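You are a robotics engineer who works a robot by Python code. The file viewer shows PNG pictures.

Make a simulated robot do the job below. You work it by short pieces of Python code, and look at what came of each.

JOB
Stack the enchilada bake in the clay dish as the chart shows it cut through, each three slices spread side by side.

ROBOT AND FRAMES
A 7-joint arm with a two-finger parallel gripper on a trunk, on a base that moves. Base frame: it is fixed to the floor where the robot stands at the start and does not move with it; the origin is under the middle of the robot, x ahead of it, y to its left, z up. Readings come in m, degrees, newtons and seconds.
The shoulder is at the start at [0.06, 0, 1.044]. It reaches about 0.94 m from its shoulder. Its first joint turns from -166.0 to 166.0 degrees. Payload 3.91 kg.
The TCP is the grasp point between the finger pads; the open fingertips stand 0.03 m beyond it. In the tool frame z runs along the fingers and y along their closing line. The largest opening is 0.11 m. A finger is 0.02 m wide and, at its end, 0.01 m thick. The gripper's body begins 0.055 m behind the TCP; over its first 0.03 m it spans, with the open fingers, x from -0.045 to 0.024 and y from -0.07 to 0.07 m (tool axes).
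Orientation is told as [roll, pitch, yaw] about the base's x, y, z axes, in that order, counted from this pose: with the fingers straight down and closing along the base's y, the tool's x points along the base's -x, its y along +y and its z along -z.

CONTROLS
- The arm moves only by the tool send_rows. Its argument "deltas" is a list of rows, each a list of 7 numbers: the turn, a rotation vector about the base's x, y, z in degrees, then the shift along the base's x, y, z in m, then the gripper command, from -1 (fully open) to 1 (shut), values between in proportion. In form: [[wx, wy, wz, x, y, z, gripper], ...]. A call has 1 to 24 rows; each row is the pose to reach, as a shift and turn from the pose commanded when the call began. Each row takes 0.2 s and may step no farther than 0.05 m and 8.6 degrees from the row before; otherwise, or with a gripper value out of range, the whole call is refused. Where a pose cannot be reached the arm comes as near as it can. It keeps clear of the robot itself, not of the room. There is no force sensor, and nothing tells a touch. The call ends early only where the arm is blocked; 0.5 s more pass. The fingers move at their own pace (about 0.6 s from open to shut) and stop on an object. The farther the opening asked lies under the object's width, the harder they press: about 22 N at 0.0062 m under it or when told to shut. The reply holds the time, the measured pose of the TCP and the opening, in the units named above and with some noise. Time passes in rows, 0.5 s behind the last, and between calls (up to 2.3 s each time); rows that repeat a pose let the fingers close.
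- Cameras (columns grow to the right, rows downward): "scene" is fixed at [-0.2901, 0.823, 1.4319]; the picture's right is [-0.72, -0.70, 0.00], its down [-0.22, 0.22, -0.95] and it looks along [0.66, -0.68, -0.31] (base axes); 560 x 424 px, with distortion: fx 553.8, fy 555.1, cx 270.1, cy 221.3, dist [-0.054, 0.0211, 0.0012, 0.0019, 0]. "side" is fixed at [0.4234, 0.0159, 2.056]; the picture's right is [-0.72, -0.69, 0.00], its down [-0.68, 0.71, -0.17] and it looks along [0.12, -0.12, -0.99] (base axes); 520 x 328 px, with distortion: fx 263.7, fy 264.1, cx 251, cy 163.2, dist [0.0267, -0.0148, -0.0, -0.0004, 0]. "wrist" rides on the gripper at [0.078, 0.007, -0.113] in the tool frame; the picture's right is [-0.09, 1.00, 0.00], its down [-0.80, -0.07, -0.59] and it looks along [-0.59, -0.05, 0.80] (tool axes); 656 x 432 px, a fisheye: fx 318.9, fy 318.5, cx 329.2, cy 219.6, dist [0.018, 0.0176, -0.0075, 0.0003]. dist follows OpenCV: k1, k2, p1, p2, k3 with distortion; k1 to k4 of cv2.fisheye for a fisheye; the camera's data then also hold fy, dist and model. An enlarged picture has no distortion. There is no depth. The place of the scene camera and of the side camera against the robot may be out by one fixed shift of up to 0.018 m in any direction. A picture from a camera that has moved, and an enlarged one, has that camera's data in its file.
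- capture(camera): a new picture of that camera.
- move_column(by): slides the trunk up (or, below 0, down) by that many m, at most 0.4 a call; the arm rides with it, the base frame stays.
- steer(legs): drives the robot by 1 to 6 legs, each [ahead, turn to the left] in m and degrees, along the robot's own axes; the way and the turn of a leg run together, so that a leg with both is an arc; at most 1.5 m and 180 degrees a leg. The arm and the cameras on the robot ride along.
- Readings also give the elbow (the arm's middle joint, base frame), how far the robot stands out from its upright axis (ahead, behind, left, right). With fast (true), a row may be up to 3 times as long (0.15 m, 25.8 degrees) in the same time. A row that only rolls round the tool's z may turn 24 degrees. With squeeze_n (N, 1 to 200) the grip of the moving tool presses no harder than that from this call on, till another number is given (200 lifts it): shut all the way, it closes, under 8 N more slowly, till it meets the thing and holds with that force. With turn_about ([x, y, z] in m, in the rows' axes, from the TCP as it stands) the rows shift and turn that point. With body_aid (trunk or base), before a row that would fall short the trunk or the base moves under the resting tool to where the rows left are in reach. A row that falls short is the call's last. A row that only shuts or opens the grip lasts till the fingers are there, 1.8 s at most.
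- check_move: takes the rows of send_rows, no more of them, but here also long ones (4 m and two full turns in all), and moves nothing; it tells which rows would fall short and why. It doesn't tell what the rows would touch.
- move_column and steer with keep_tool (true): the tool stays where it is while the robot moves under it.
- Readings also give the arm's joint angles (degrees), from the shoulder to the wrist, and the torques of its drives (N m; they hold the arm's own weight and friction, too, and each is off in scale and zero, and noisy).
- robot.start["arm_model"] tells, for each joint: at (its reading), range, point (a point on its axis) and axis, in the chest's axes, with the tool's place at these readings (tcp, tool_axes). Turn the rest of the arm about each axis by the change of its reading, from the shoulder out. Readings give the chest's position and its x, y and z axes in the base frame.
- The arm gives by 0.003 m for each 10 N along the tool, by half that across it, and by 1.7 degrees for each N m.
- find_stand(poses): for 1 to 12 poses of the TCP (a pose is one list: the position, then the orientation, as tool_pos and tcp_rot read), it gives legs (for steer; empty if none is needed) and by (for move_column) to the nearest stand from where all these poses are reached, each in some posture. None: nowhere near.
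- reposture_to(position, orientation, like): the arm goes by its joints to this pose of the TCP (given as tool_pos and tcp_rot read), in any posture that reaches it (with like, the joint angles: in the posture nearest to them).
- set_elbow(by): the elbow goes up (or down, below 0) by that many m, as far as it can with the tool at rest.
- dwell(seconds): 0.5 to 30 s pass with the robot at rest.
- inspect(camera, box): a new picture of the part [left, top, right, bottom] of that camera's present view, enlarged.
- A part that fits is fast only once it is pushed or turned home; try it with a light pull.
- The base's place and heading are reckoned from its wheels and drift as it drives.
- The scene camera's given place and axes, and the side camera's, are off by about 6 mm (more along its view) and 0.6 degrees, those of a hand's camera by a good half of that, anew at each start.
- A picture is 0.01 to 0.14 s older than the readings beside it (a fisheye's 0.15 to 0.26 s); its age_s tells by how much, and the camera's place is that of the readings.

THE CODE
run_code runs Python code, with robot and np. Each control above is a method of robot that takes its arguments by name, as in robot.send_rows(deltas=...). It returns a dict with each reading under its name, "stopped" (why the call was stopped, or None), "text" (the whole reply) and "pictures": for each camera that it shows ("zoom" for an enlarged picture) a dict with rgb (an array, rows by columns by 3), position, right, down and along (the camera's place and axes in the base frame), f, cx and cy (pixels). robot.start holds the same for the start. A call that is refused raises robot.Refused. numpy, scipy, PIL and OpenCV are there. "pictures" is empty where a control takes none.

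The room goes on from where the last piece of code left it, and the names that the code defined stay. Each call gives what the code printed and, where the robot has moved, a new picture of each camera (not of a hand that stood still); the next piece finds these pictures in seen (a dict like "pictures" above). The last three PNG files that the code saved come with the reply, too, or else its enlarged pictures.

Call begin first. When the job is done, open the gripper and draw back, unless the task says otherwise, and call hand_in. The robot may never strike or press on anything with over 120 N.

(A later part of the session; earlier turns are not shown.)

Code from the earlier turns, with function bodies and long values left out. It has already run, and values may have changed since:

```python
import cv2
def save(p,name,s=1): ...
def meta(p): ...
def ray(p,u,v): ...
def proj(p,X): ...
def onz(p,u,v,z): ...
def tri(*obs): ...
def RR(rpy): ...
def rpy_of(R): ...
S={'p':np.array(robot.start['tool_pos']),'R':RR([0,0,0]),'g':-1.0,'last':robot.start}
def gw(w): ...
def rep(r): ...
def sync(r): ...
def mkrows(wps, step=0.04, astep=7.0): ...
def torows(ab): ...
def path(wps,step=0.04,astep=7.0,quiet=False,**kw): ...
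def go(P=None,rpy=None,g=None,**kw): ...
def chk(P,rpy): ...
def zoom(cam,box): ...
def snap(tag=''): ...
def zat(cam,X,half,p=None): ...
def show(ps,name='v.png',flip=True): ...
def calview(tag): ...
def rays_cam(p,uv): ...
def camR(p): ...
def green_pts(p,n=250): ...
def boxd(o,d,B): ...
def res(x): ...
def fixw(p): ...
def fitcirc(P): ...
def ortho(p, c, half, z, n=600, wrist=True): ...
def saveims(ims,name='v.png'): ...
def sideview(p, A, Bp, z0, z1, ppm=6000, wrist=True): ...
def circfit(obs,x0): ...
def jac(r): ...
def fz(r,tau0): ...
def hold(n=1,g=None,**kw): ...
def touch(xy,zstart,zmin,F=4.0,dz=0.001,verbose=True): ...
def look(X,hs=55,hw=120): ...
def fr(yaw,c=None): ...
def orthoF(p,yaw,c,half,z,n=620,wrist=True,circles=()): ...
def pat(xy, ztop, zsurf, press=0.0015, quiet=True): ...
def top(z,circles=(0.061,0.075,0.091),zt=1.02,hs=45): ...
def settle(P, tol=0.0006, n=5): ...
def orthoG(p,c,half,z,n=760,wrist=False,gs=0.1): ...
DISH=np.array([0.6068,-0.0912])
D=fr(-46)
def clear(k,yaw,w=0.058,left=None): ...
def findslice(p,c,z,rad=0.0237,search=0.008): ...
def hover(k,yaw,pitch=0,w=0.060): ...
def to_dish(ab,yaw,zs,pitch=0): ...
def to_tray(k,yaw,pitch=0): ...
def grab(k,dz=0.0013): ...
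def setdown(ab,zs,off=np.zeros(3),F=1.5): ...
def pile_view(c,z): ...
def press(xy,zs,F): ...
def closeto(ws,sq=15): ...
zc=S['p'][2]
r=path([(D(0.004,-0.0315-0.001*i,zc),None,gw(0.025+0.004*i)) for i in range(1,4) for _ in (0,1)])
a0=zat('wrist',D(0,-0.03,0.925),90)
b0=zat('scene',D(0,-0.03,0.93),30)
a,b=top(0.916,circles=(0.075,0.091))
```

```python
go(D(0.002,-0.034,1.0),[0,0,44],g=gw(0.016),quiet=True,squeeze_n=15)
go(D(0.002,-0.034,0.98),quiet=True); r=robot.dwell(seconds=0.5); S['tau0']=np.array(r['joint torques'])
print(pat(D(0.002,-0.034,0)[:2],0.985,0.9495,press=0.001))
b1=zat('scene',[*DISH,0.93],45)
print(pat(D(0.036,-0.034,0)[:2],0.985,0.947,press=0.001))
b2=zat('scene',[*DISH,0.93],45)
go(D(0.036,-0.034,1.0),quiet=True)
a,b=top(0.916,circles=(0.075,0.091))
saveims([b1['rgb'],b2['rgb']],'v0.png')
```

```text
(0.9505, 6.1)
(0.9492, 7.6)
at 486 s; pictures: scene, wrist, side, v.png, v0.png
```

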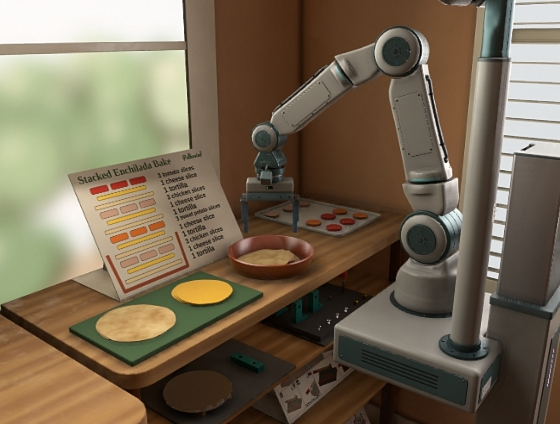

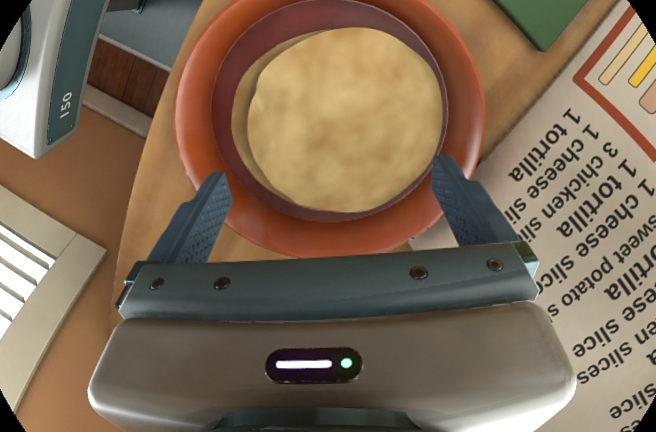

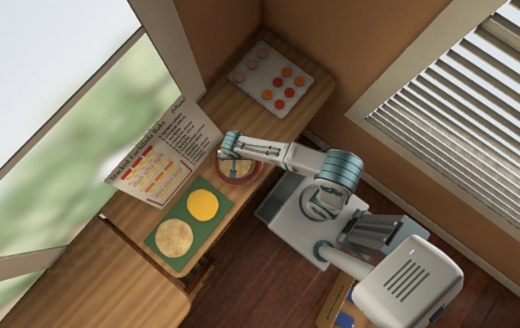

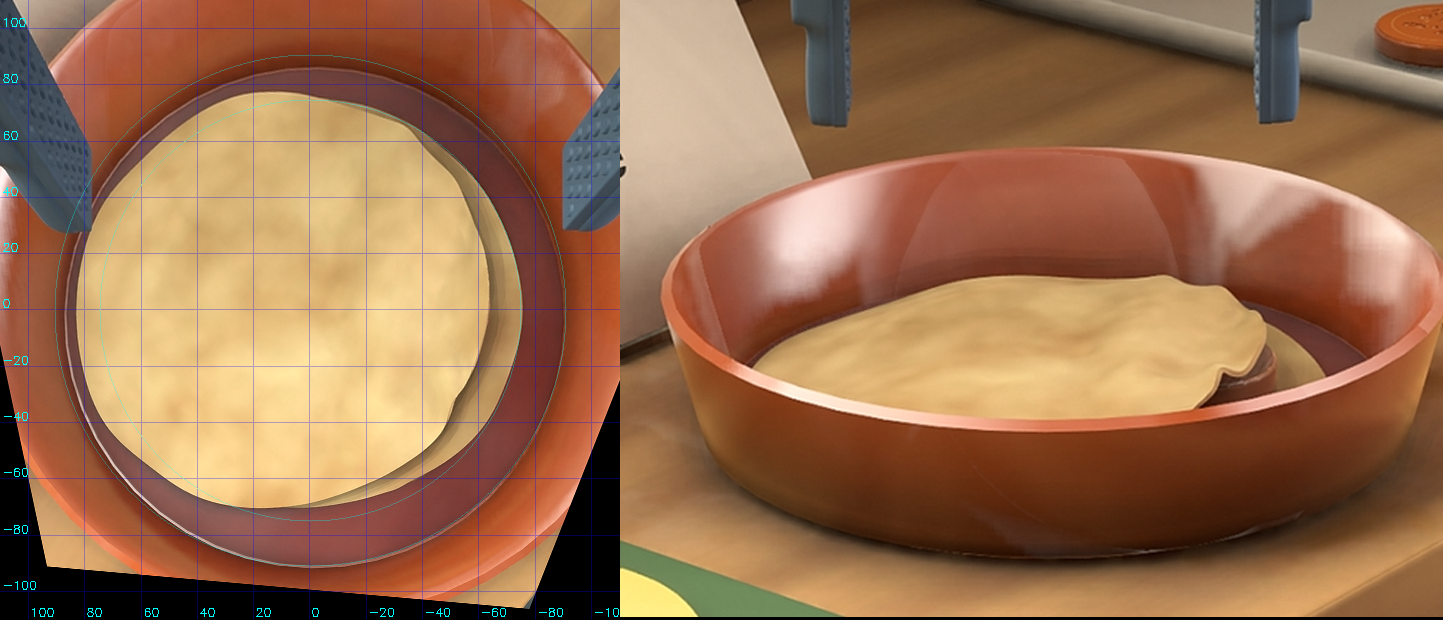

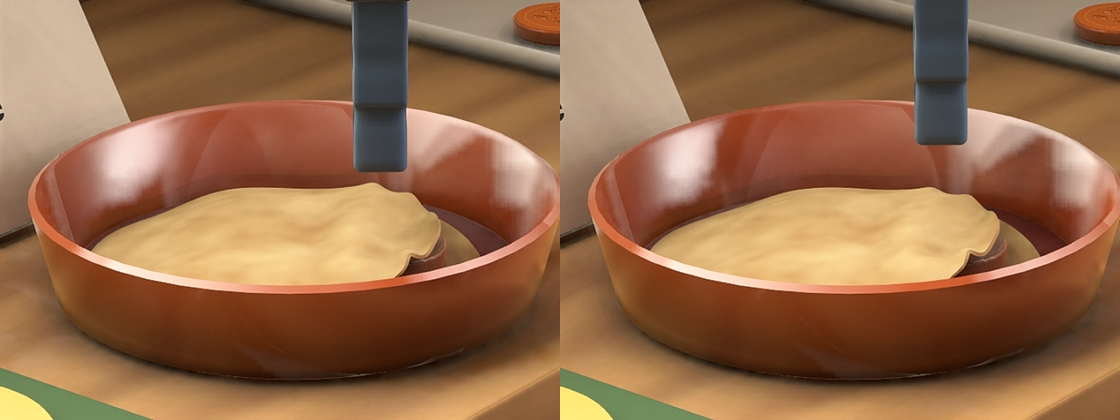

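```python
go(D(0.0,0.014,1.0),[0,0,44],g=gw(0.046),quiet=True,squeeze_n=15)
go(D(0.0,0.014,0.965),quiet=True)
r,f=touch(D(0.0,0.014,0)[:2],0.954,0.944,F=1.5)
p0=np.array(r['tool_pos']); zc=S['p'][2]
r=go(D(-0.002,0.006,zc),step=0.002); print(fz(r,S['tau0']))
go(D(-0.002,0.006,0.985),step=0.008,quiet=True)
a,b=top(0.916,circles=(0.075,0.091))
```

```text
cmd 0.9530 [0.615, -0.0817, 0.9524] f 0.5
cmd 0.9520 [0.6177, -0.0816, 0.9521] f 1.3
cmd 0.9510 [0.6153, -0.0813, 0.9513] f 1.1
cmd 0.9500 [0.6164, -0.0824, 0.9507] f 3.5
t 495.6 pos [0.6107, -0.0861, 0.95] rot [-0.1, -0.3, 44.0] w 0.0464 q [10.9, 17.6, 26.4, 124.0, -11.7, 40.5, -14.6]  
8.787692011155178
at 501 s; pictures: scene, wrist, side, v.png
```

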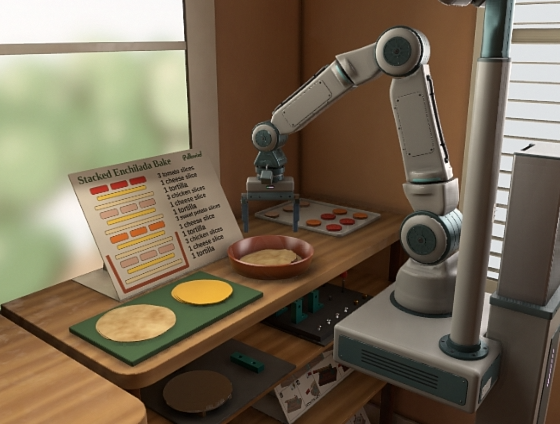

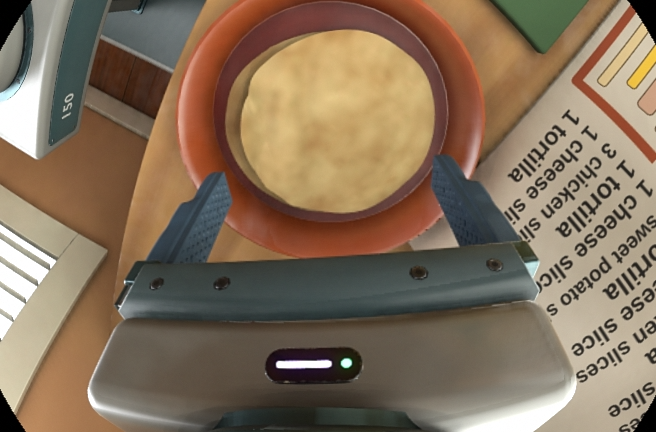

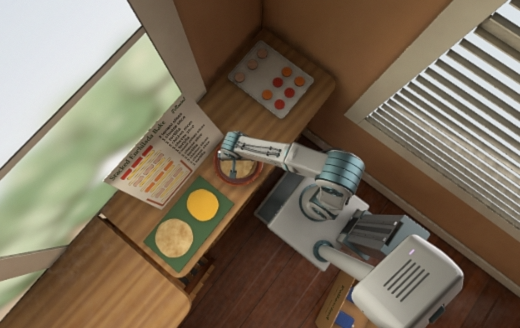

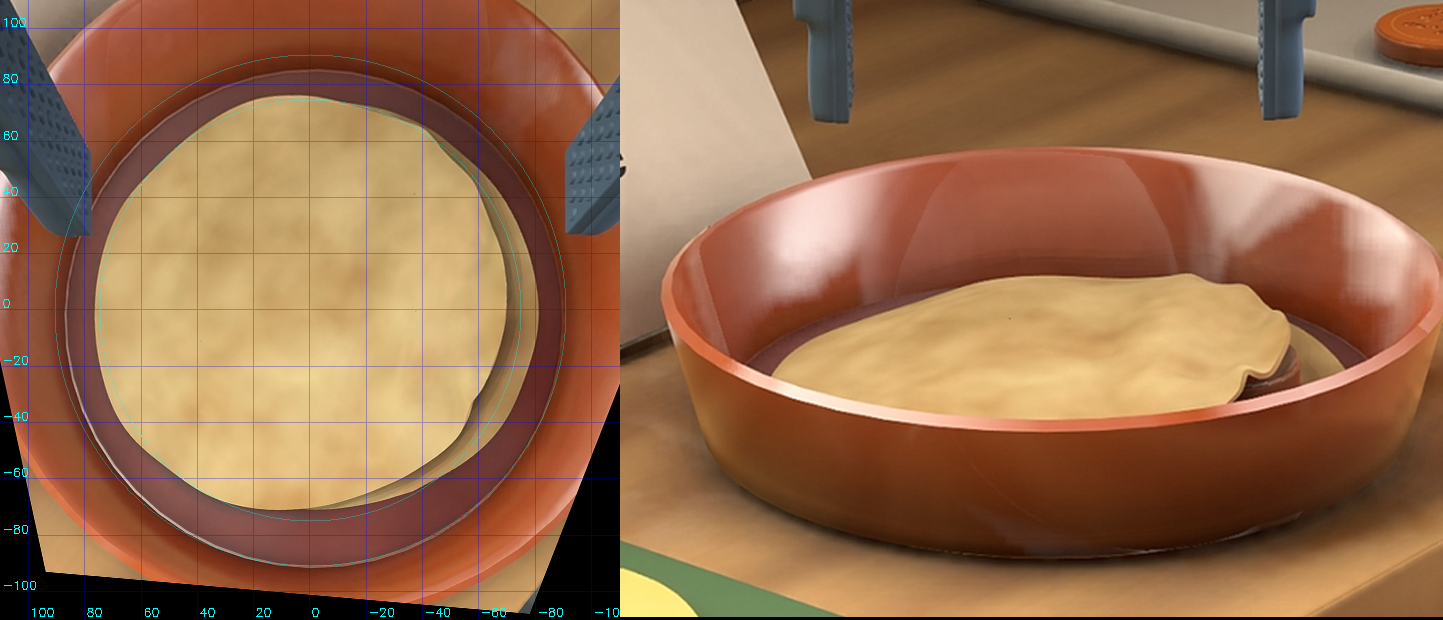

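```python
go([0.585,0.05,1.04],[0,0,0],g=gw(0.056),quiet=True,squeeze_n=15)
go([0.580,0.125,0.99],quiet=True)
press([0.580,0.125],0.9488,8)
closeto((0.051,0.046,0.041))
_=look([0.578,0.135,0.925],hs=45,hw=130)
```

```text
pressed [0.5798, 0.1243, 0.9492] [0.2, 0.0, 0.3] f 10.7
[0.5798, 0.124, 0.95] 0.0498 f 7.1
[0.5786, 0.1242, 0.9473] 0.0459 f 6.9
[0.5785, 0.1242, 0.9473] 0.0413 f 7.2
at 513 s; pictures: scene, wrist, side, v.png
```

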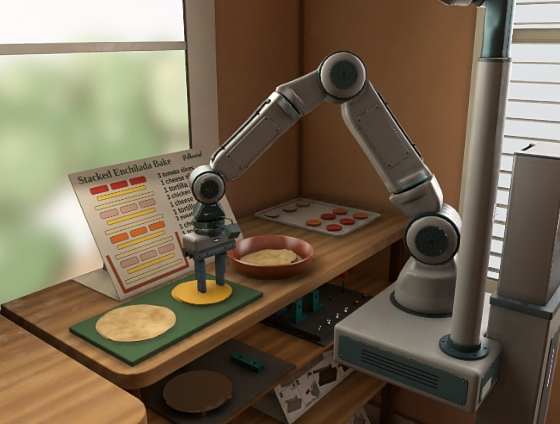

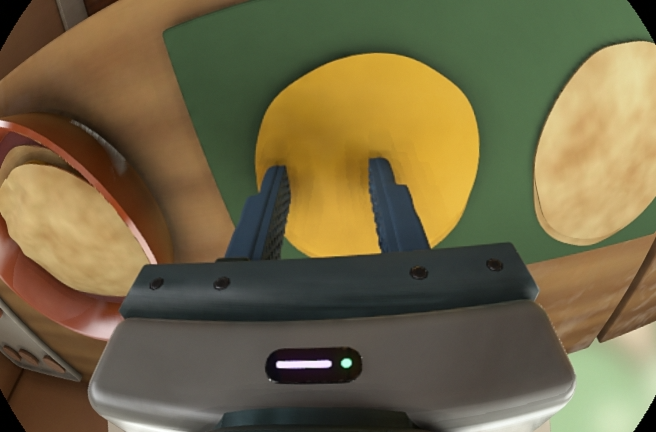

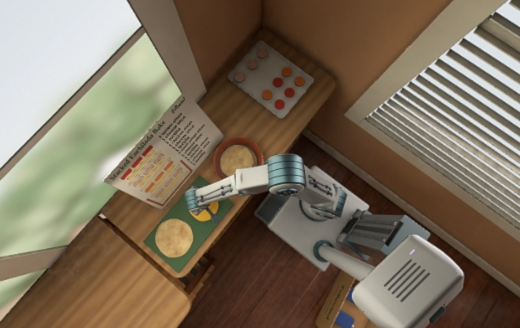

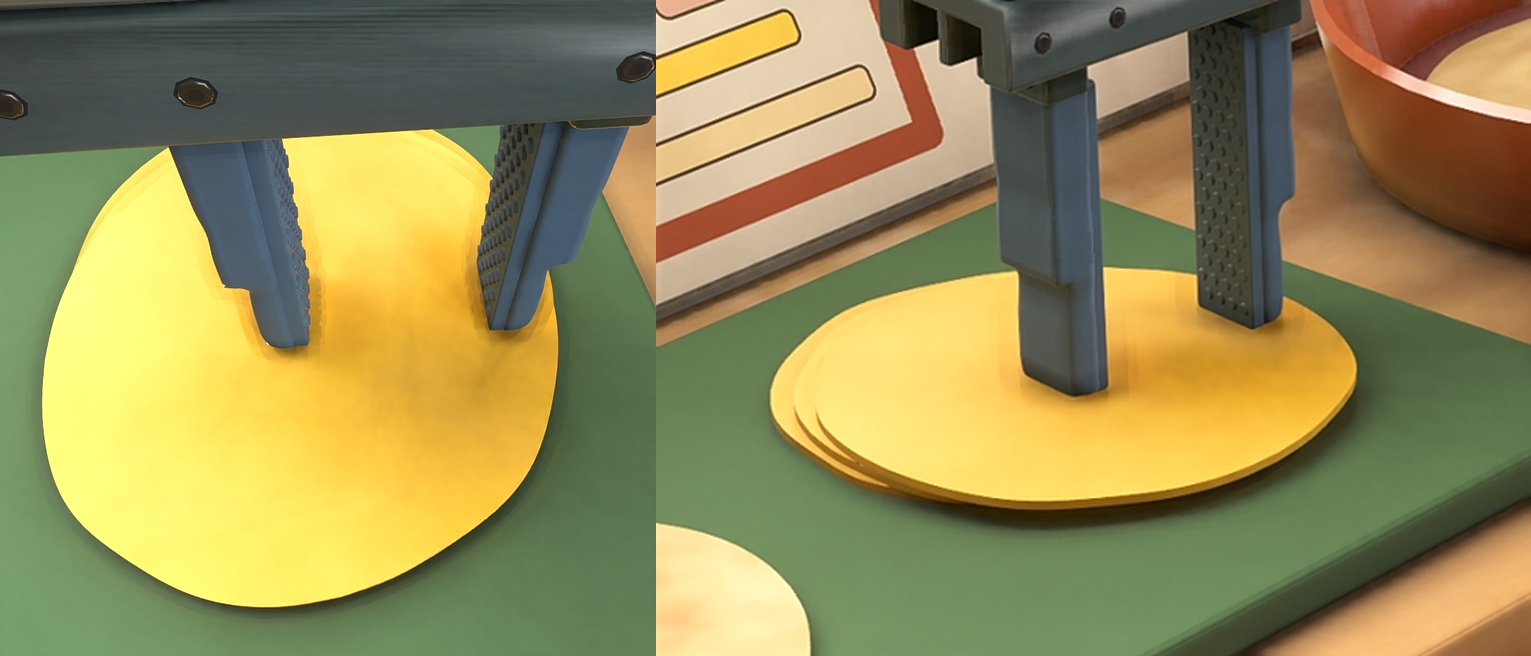

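```python
go([0.580,0.125,0.96],step=0.006,quiet=True)
go([0.580,0.128,0.965],g=gw(0.062),quiet=True)
a0=zat('wrist',[0.578,0.135,0.919],130)
press([0.580,0.128],0.9488,12)
closeto((0.057,0.052,0.047),sq=20)
a,b=look([0.578,0.135,0.925],hs=45,hw=130)
saveims([orthoF(a0,0,[0.578,0.147],0.1,0.9185,circles=(0.061,))],'v0.png')
```

```text
pressed [0.5799, 0.1266, 0.9477] [0.1, -0.4, 0.1] f 15.0
[0.579, 0.127, 0.9486] 0.0557 f 13.5
[0.5789, 0.127, 0.9486] 0.0522 f 14.3
[0.5788, 0.1269, 0.9486] 0.0476 f 12.7
at 525 s; pictures: scene, wrist, side, v.png, v0.png
```

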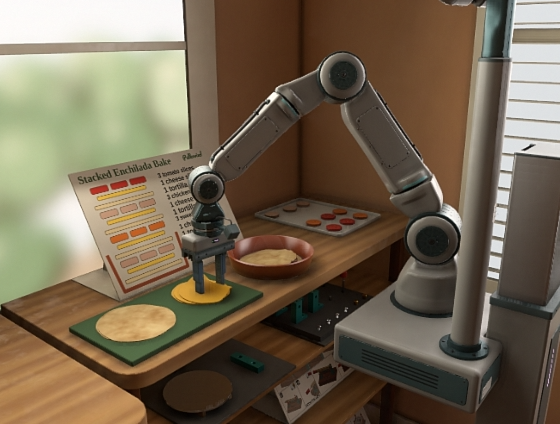

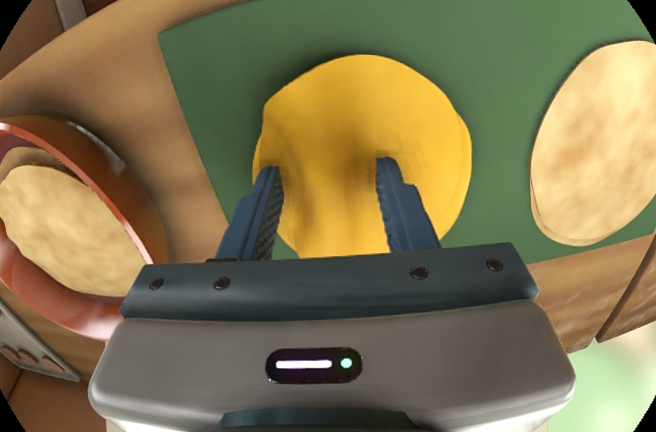

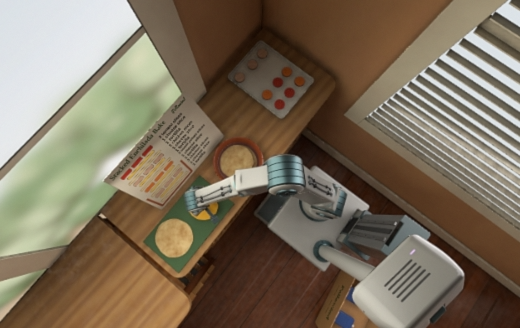

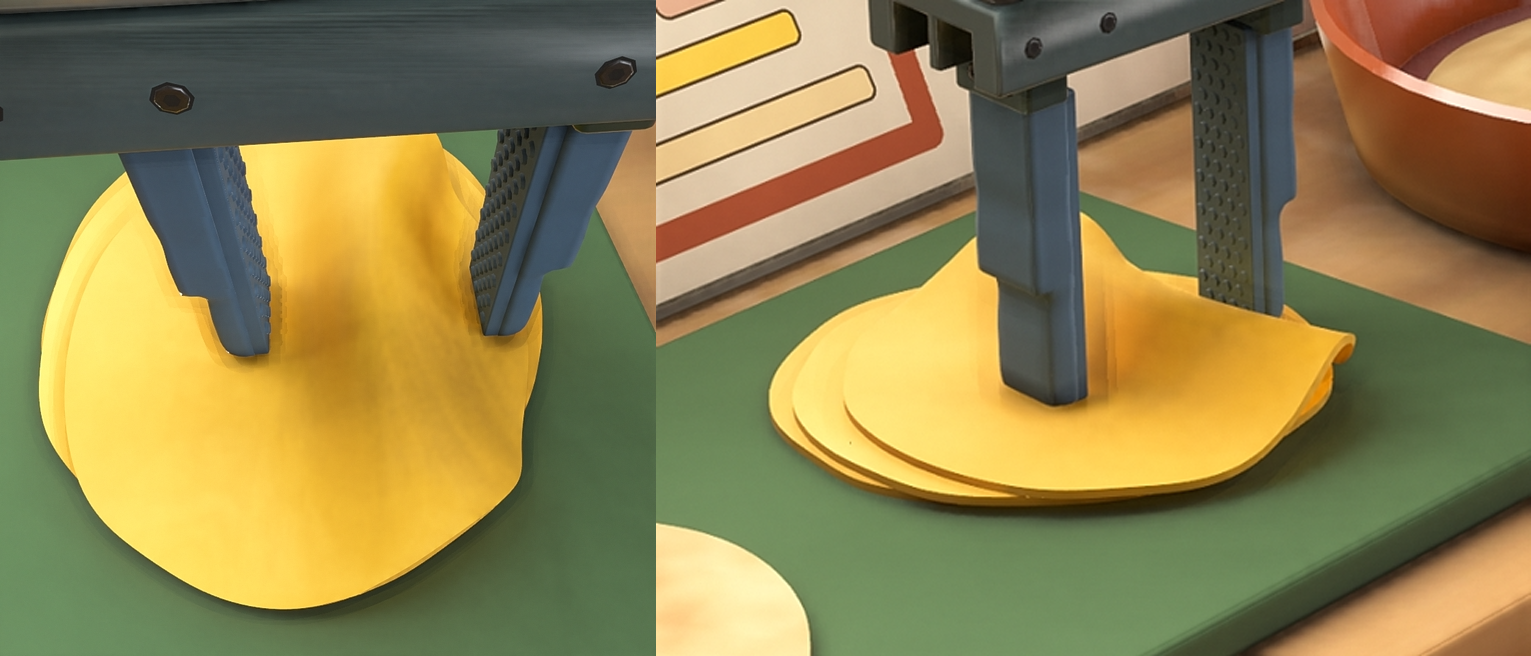

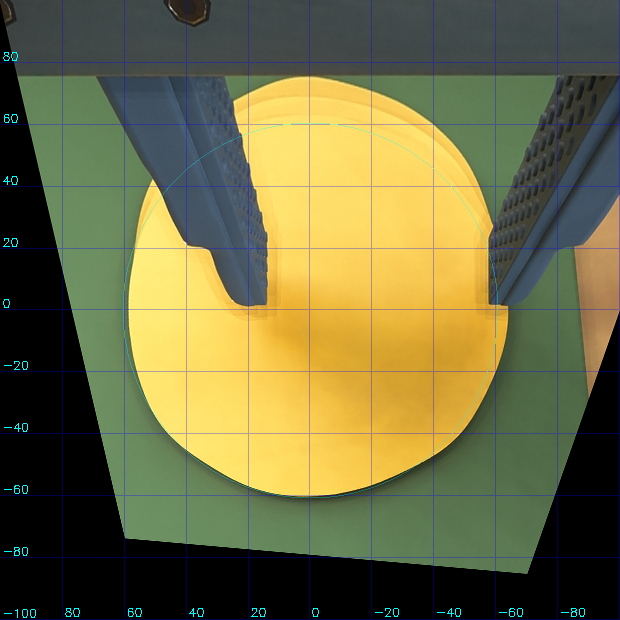

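```python
go(S['p']+[0,0,0.0015],quiet=True)
closeto((0.040,0.033,0.026,0.019,0.013,0.008))
go(S['p']+[0,0,0.002],quiet=True)
r=hold(3,gw(0.003),squeeze_n=5); print(r['tool_pos'],r['grip_width'])
r=go([0.58,0.134,0.975],step=0.006)
b0=zat('scene',[0.578,0.135,0.935],45)
path([([0.58,0.14,1.04],None,None,0.015),(D(0.002,0.045,1.04),RR([0,0,-46]),None,0.025),(D(0.002,0.045,1.018),None,None,0.012)])
robot.dwell(seconds=0.5)
_=look([*DISH,0.955],hs=55,hw=130); saveims([b0['rgb']],'v0.png')
```

```text
[0.5791, 0.1273, 0.9488] 0.0405 f 8.6
[0.579, 0.1266, 0.9488] 0.0333 f 9.2
[0.579, 0.1271, 0.9488] 0.026 f 8.9
[0.5792, 0.1275, 0.9488] 0.0203 f 8.9
[0.5791, 0.1268, 0.9488] 0.0132 f 8.5
[0.5791, 0.127, 0.9488] 0.0072 f 8.9
[0.5794, 0.1271, 0.9489] 0.0051
t 534.9 pos [0.5793, 0.1331, 0.9749] rot [-0.2, -0.1, 0.1] w 0.0044 q [-18.9, 26.7, 25.5, 104.8, -14.4, 51.7, 57.0]  
t 538.6 pos [0.6389, -0.0629, 1.0177] rot [0.2, -0.3, -45.5] w 0.0044 q [-2.0, 14.3, 13.9, 113.1, -4.5, 52.9, 69.8]
at 539 s; pictures: scene, wrist, side, v.png, v0.png
```

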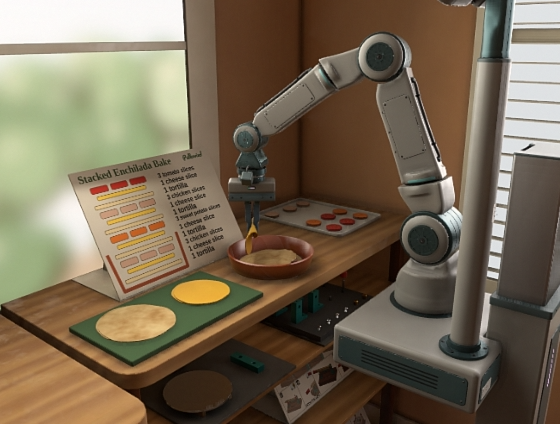

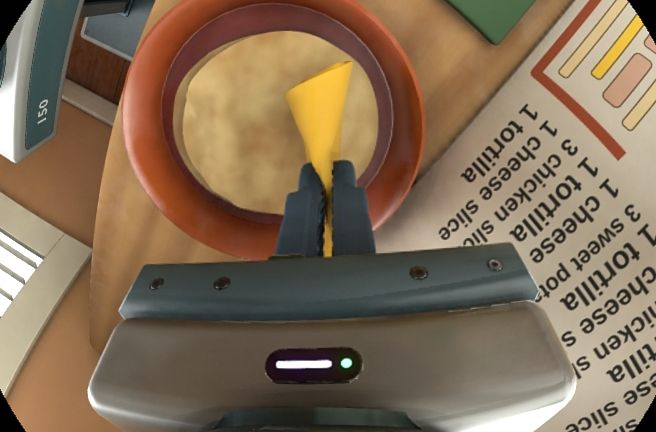

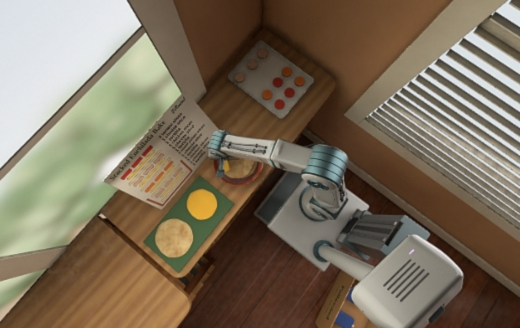

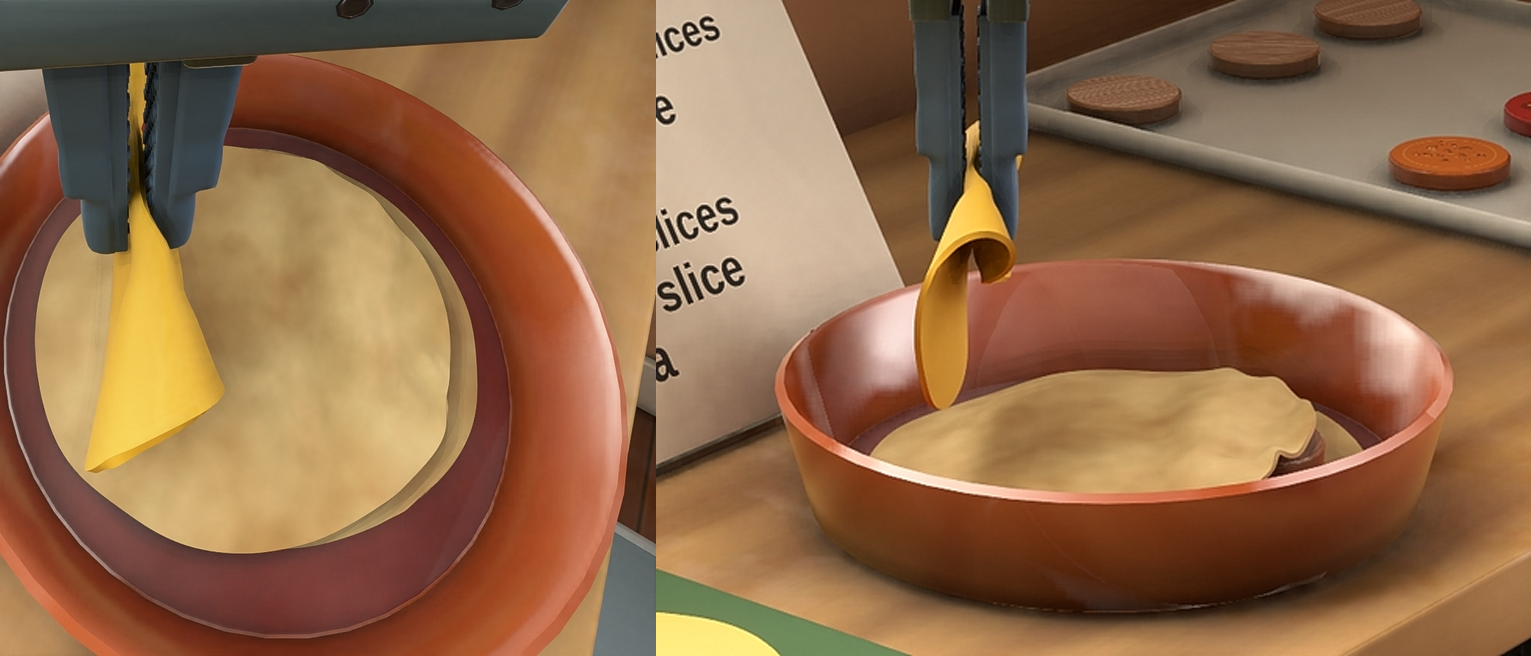

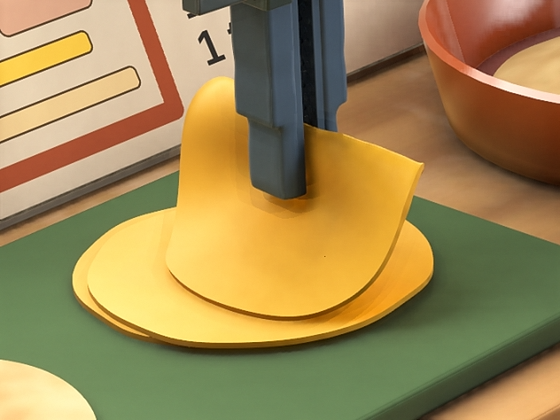

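```python
path([(D(0.002,b_,z_),None,None,0.005) for b_,z_ in [(0.042,1.008),(0.025,1.001),(0.003,0.991),(-0.015,0.979),(-0.026,0.969)]])
robot.dwell(seconds=0.5); b0=zat('scene',[*DISH,0.94],45); a0=zat('wrist',[*DISH,0.925],130)
path([(D(0.002,b_,z_),None,None,0.004) for b_,z_ in [(-0.026,0.966),(-0.013,0.962),(-0.003,0.958)]])
robot.dwell(seconds=0.5)
_=look([*DISH,0.935],hs=45,hw=130); saveims([a0['rgb'][::-1,::-1],b0['rgb']],'v0.png')
```

```text
t 543.6 pos [0.5897, -0.1118, 0.9699] rot [0.1, -0.2, -45.7] w 0.0044 q [1.6, 10.7, 12.1, 127.7, -3.6, 41.6, 64.7]  
t 546.2 pos [0.6055, -0.096, 0.9561] rot [0.1, -0.3, -45.7] w 0.0044 q [-0.5, 14.7, 12.1, 124.9, -5.0, 40.7, 67.6]
at 547 s; pictures: scene, wrist, side, v.png, v0.png
```

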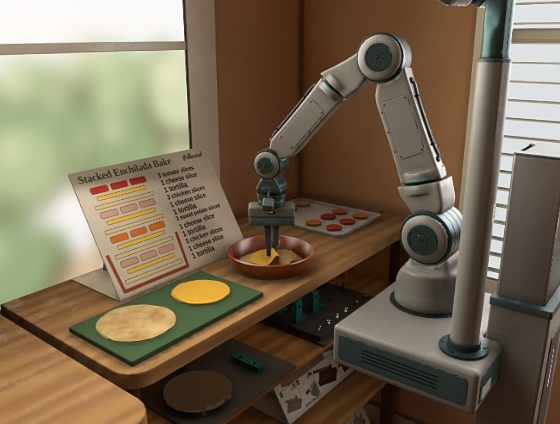

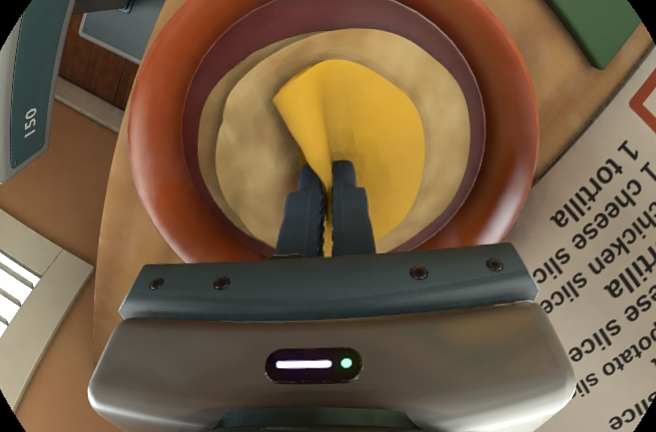

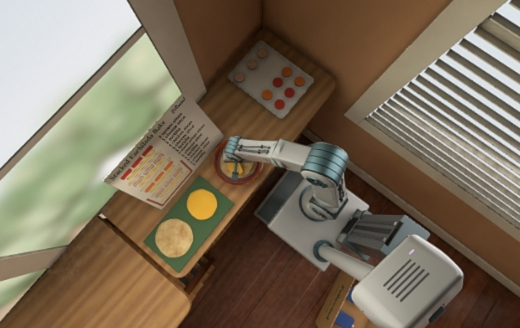

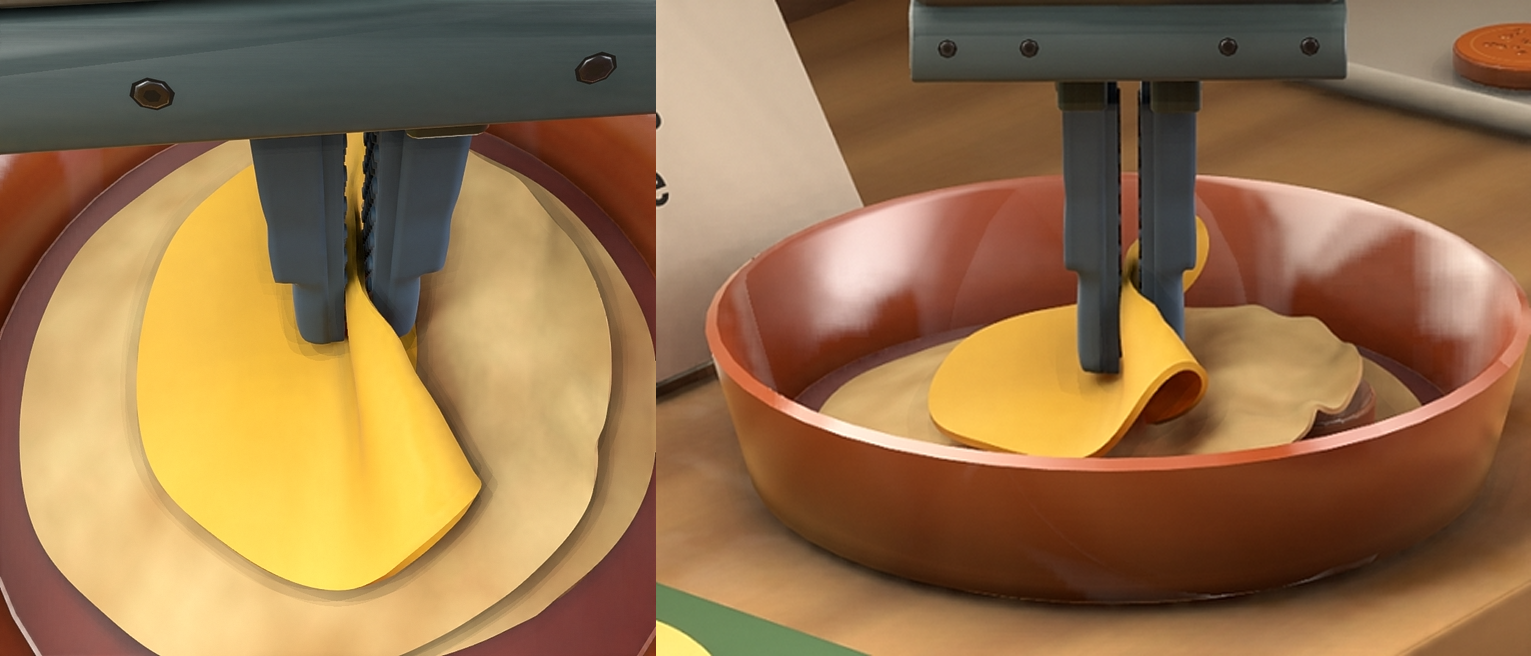

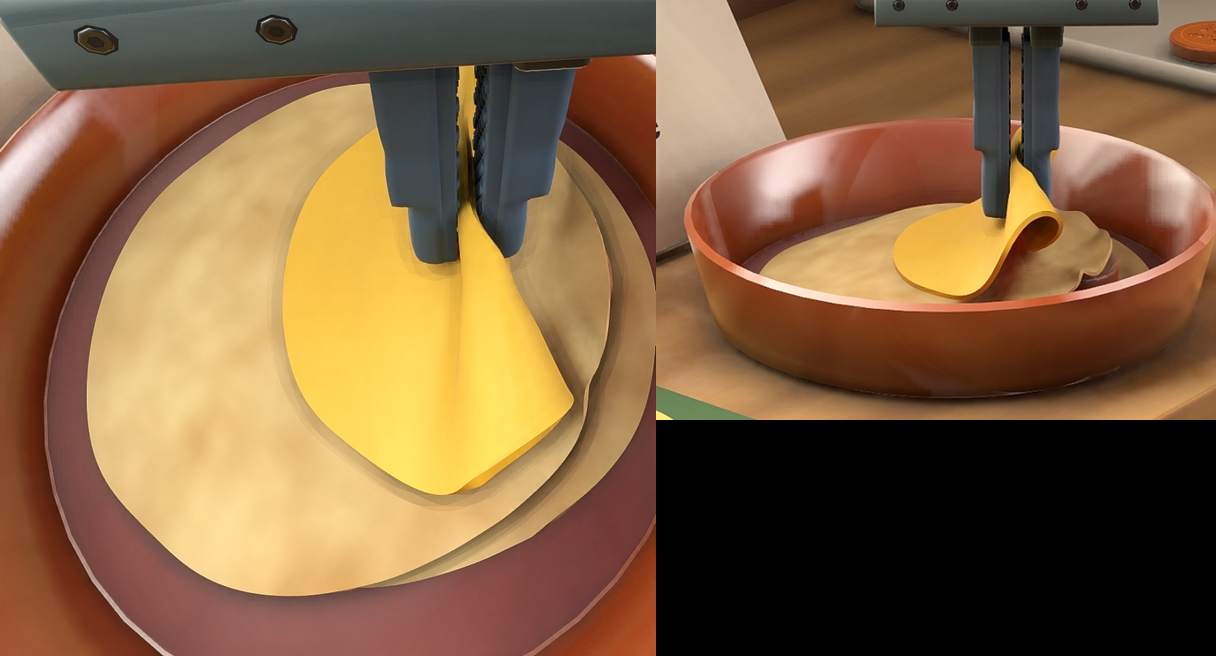

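```python
go(D(0.001,0.001,0.957),step=0.003,quiet=True)
r,f=touch(D(0.001,0.002,0)[:2],0.957,0.946,F=3)
zc=S['p'][2]-0.0005
r=path([(D(0.001,0.002-0.0031*i,zc),None,gw(0.005+0.0064*i)) for i in range(1,5) for _ in (0,1)],squeeze_n=15); print(fz(r,S['tau0']))
robot.dwell(seconds=0.5)
a=zat('wrist',[*DISH,0.92],150); b=zat('scene',[*DISH,0.935],45)
saveims([orthoF(a,-46,DISH,0.11,0.921,circles=(0.061,0.075)),cv2.resize(b['rgb'],None,fx=1.47,fy=1.47,interpolation=cv2.INTER_CUBIC)])
```

```text
cmd 0.9560 [0.6075, -0.0898, 0.957] f 0.9
cmd 0.9550 [0.6078, -0.0901, 0.9553] f 1.1
cmd 0.9540 [0.6072, -0.0907, 0.9543] f 1.8
cmd 0.9530 [0.6073, -0.0906, 0.9539] f 2.5
cmd 0.9520 [0.6097, -0.0916, 0.9529] f 3.6
t 553.3 pos [0.6006, -0.0974, 0.9524] rot [0.1, 0.1, -46.1] w 0.031 q [-0.2, 14.6, 12.0, 126.0, -4.4, 39.8, 67.2]  
6.4745397735775745
at 554 s; pictures: scene, wrist, side, v.png
```

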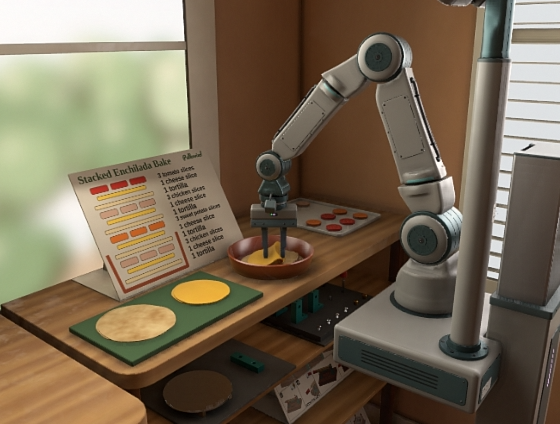

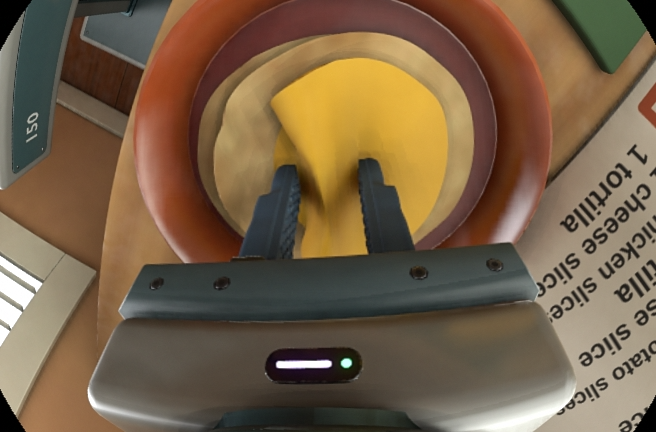

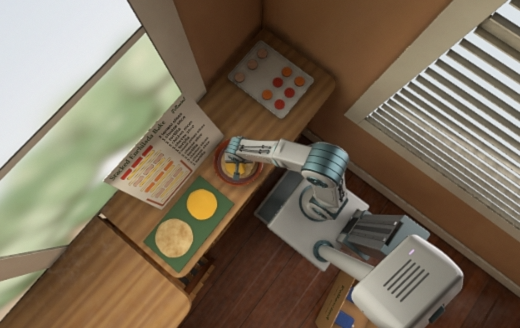

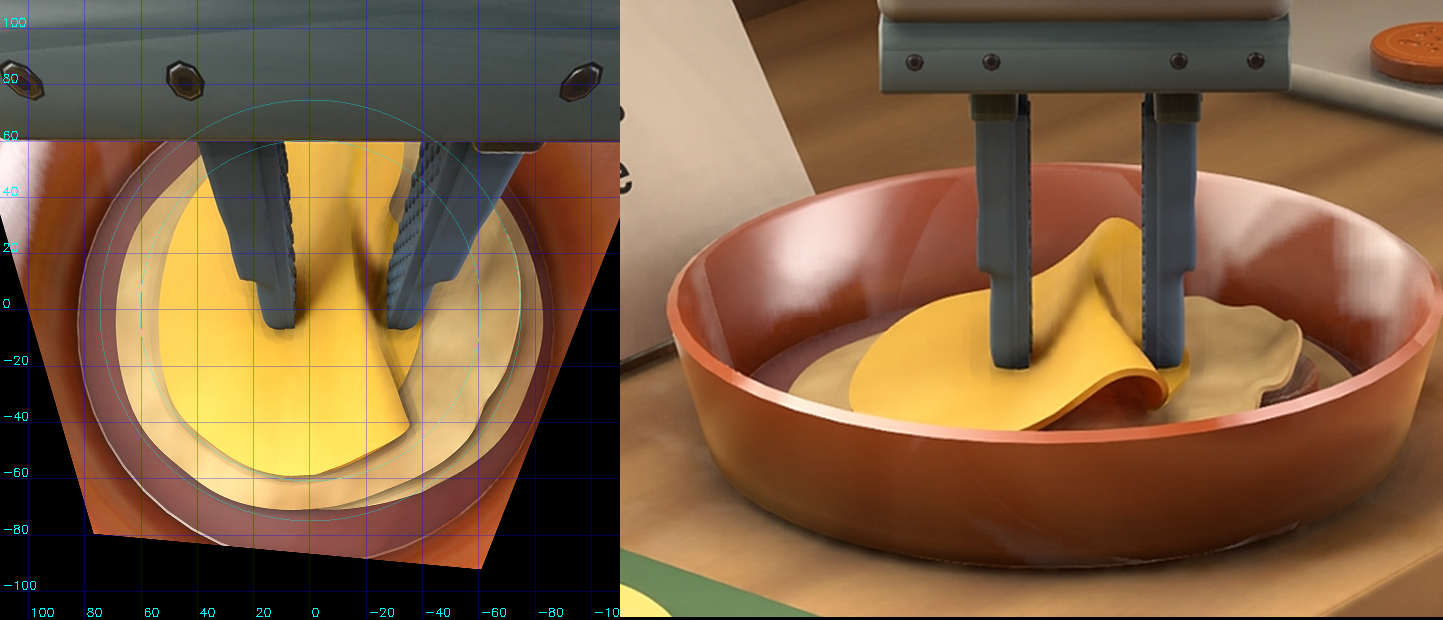

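```python
r=go(D(0.001,-0.0104,zc+0.0018),[-1,0,-46],quiet=True); print(r['tool_pos'],fz(r,S['tau0']))
r=path([(D(0.001,-0.0104-0.0032*i,zc+0.0018),None,gw(0.031+0.0064*i)) for i in range(1,5) for _ in (0,1)]); print(fz(r,S['tau0']))
robot.dwell(seconds=0.5)
a0=zat('wrist',[*DISH,0.92],150); b0=zat('scene',[*DISH,0.935],45)
go(D(0.001,-0.023,0.99),step=0.008,quiet=True)
_=top(0.921,circles=(0.061,0.075))
saveims([orthoF(a0,-46,DISH,0.11,0.921,circles=(0.061,0.075)),b0['rgb']],'v0.png')
```

```text
[0.5991, -0.0996, 0.9528] 1.316614597672806
t 556.3 pos [0.5909, -0.1094, 0.9529] rot [-0.5, 0.2, -45.9] w 0.057 q [0.5, 13.3, 11.6, 127.9, -4.4, 39.7, 66.3]  
5.360319435118339
at 560 s; pictures: scene, wrist, side, v.png, v0.png
```

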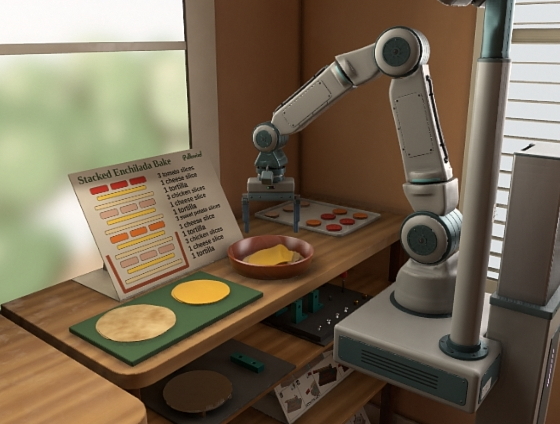

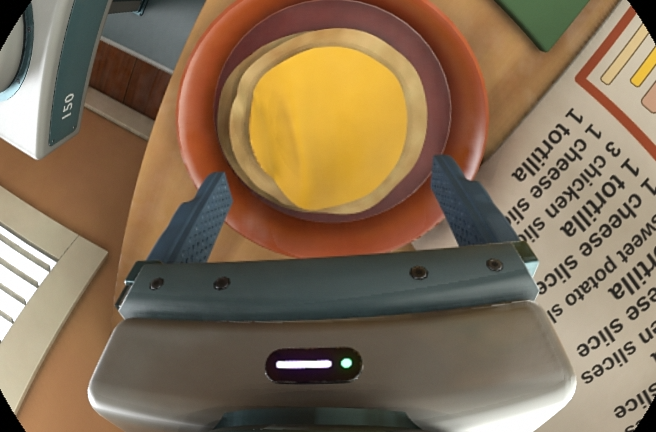

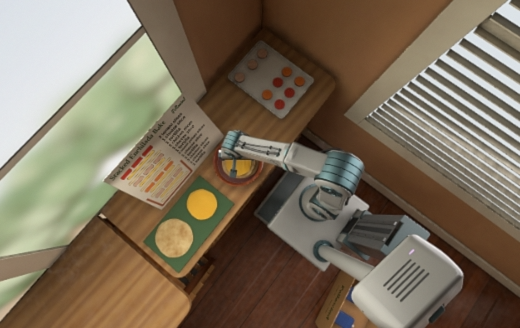

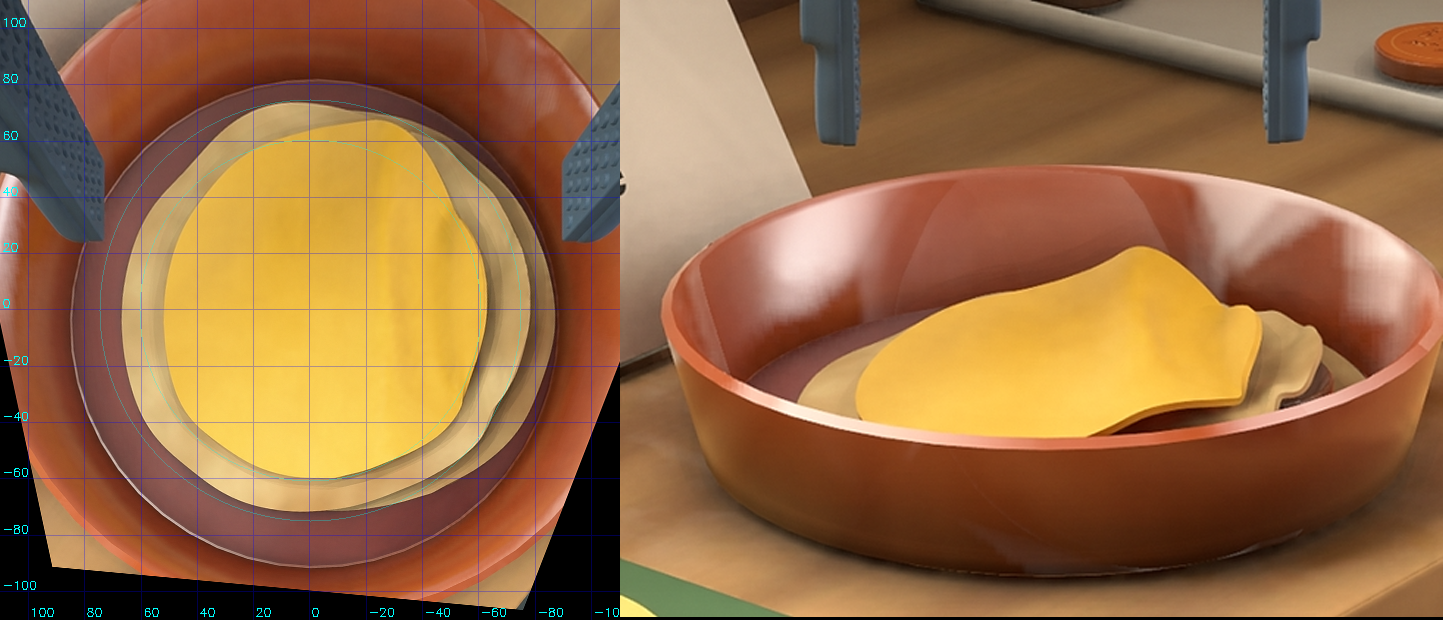

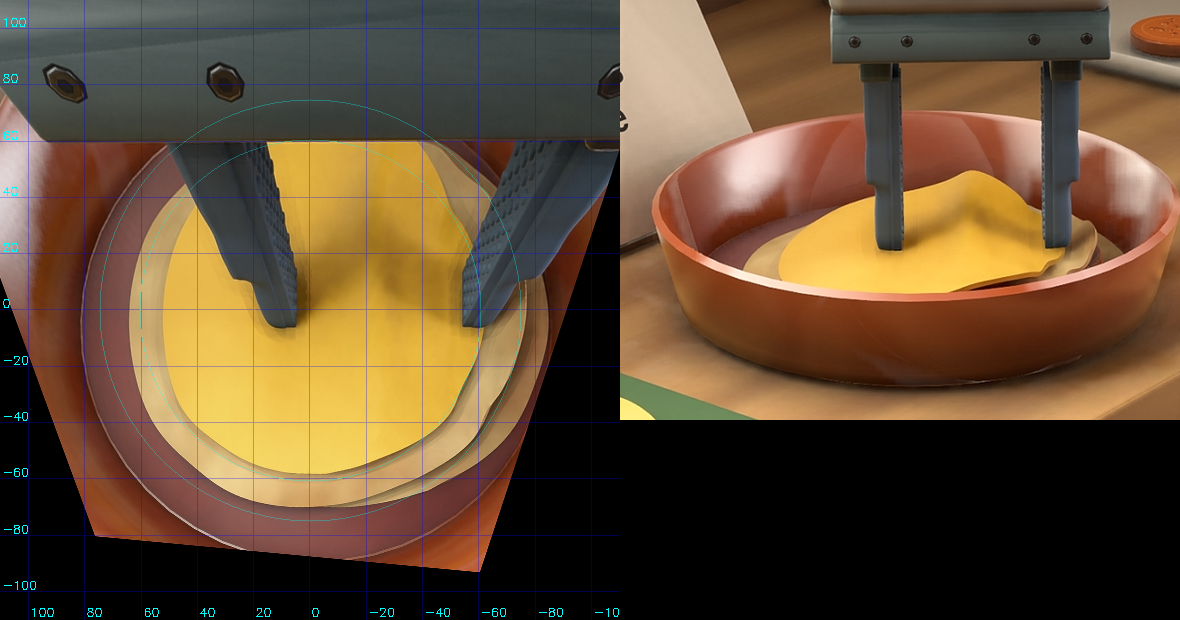

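```python
go(D(0.0,-0.03,1.0),[0,0,44],g=gw(0.016),quiet=True,squeeze_n=15)
go(D(0.0,-0.03,0.985),quiet=True); r=robot.dwell(seconds=0.5); S['tau0']=np.array(r['joint torques'])
print(pat(D(0.0,-0.031,0)[:2],0.985,0.952,press=0.001))
print(pat(D(0.034,-0.026,0)[:2],0.985,0.951,press=0.001))
b2=zat('scene',[*DISH,0.93],45)
def slide(a_,b_,da,db,zs,w=0.046,yaw=44):
    go(D(a_,b_,zs+0.03),[0,0,yaw],g=gw(w),quiet=True,squeeze_n=15)
    go(D(a_,b_,zs+0.012),quiet=True)
    r,f=touch(D(a_,b_,0)[:2],zs+0.005,zs-0.006,F=2,verbose=False); print(r['tool_pos'],f); zc=S['p'][2]
    r=go(D(a_+da,b_+db,zc),step=0.002); print(fz(r,S['tau0']))
    go(D(a_+da,b_+db,zs+0.035),step=0.008,quiet=True)
slide(0.0,0.0,0.0,0.008,0.952)
a,b=top(0.921,circles=(0.061,0.075))
saveims([b2['rgb']],'v0.png')
```

```text
(0.9525, 7.1)
(0.9521, 4.4)
[0.607, -0.0905, 0.9521] 3.15469262038954
t 576.4 pos [0.614, -0.0868, 0.9535] rot [0.2, 0.3, 44.1] w 0.0454 q [6.8, 17.4, 21.6, 123.0, -9.5, 41.5, -17.0]  
2.6141553025159885
at 581 s; pictures: scene, wrist, side, v.png, v0.png
```

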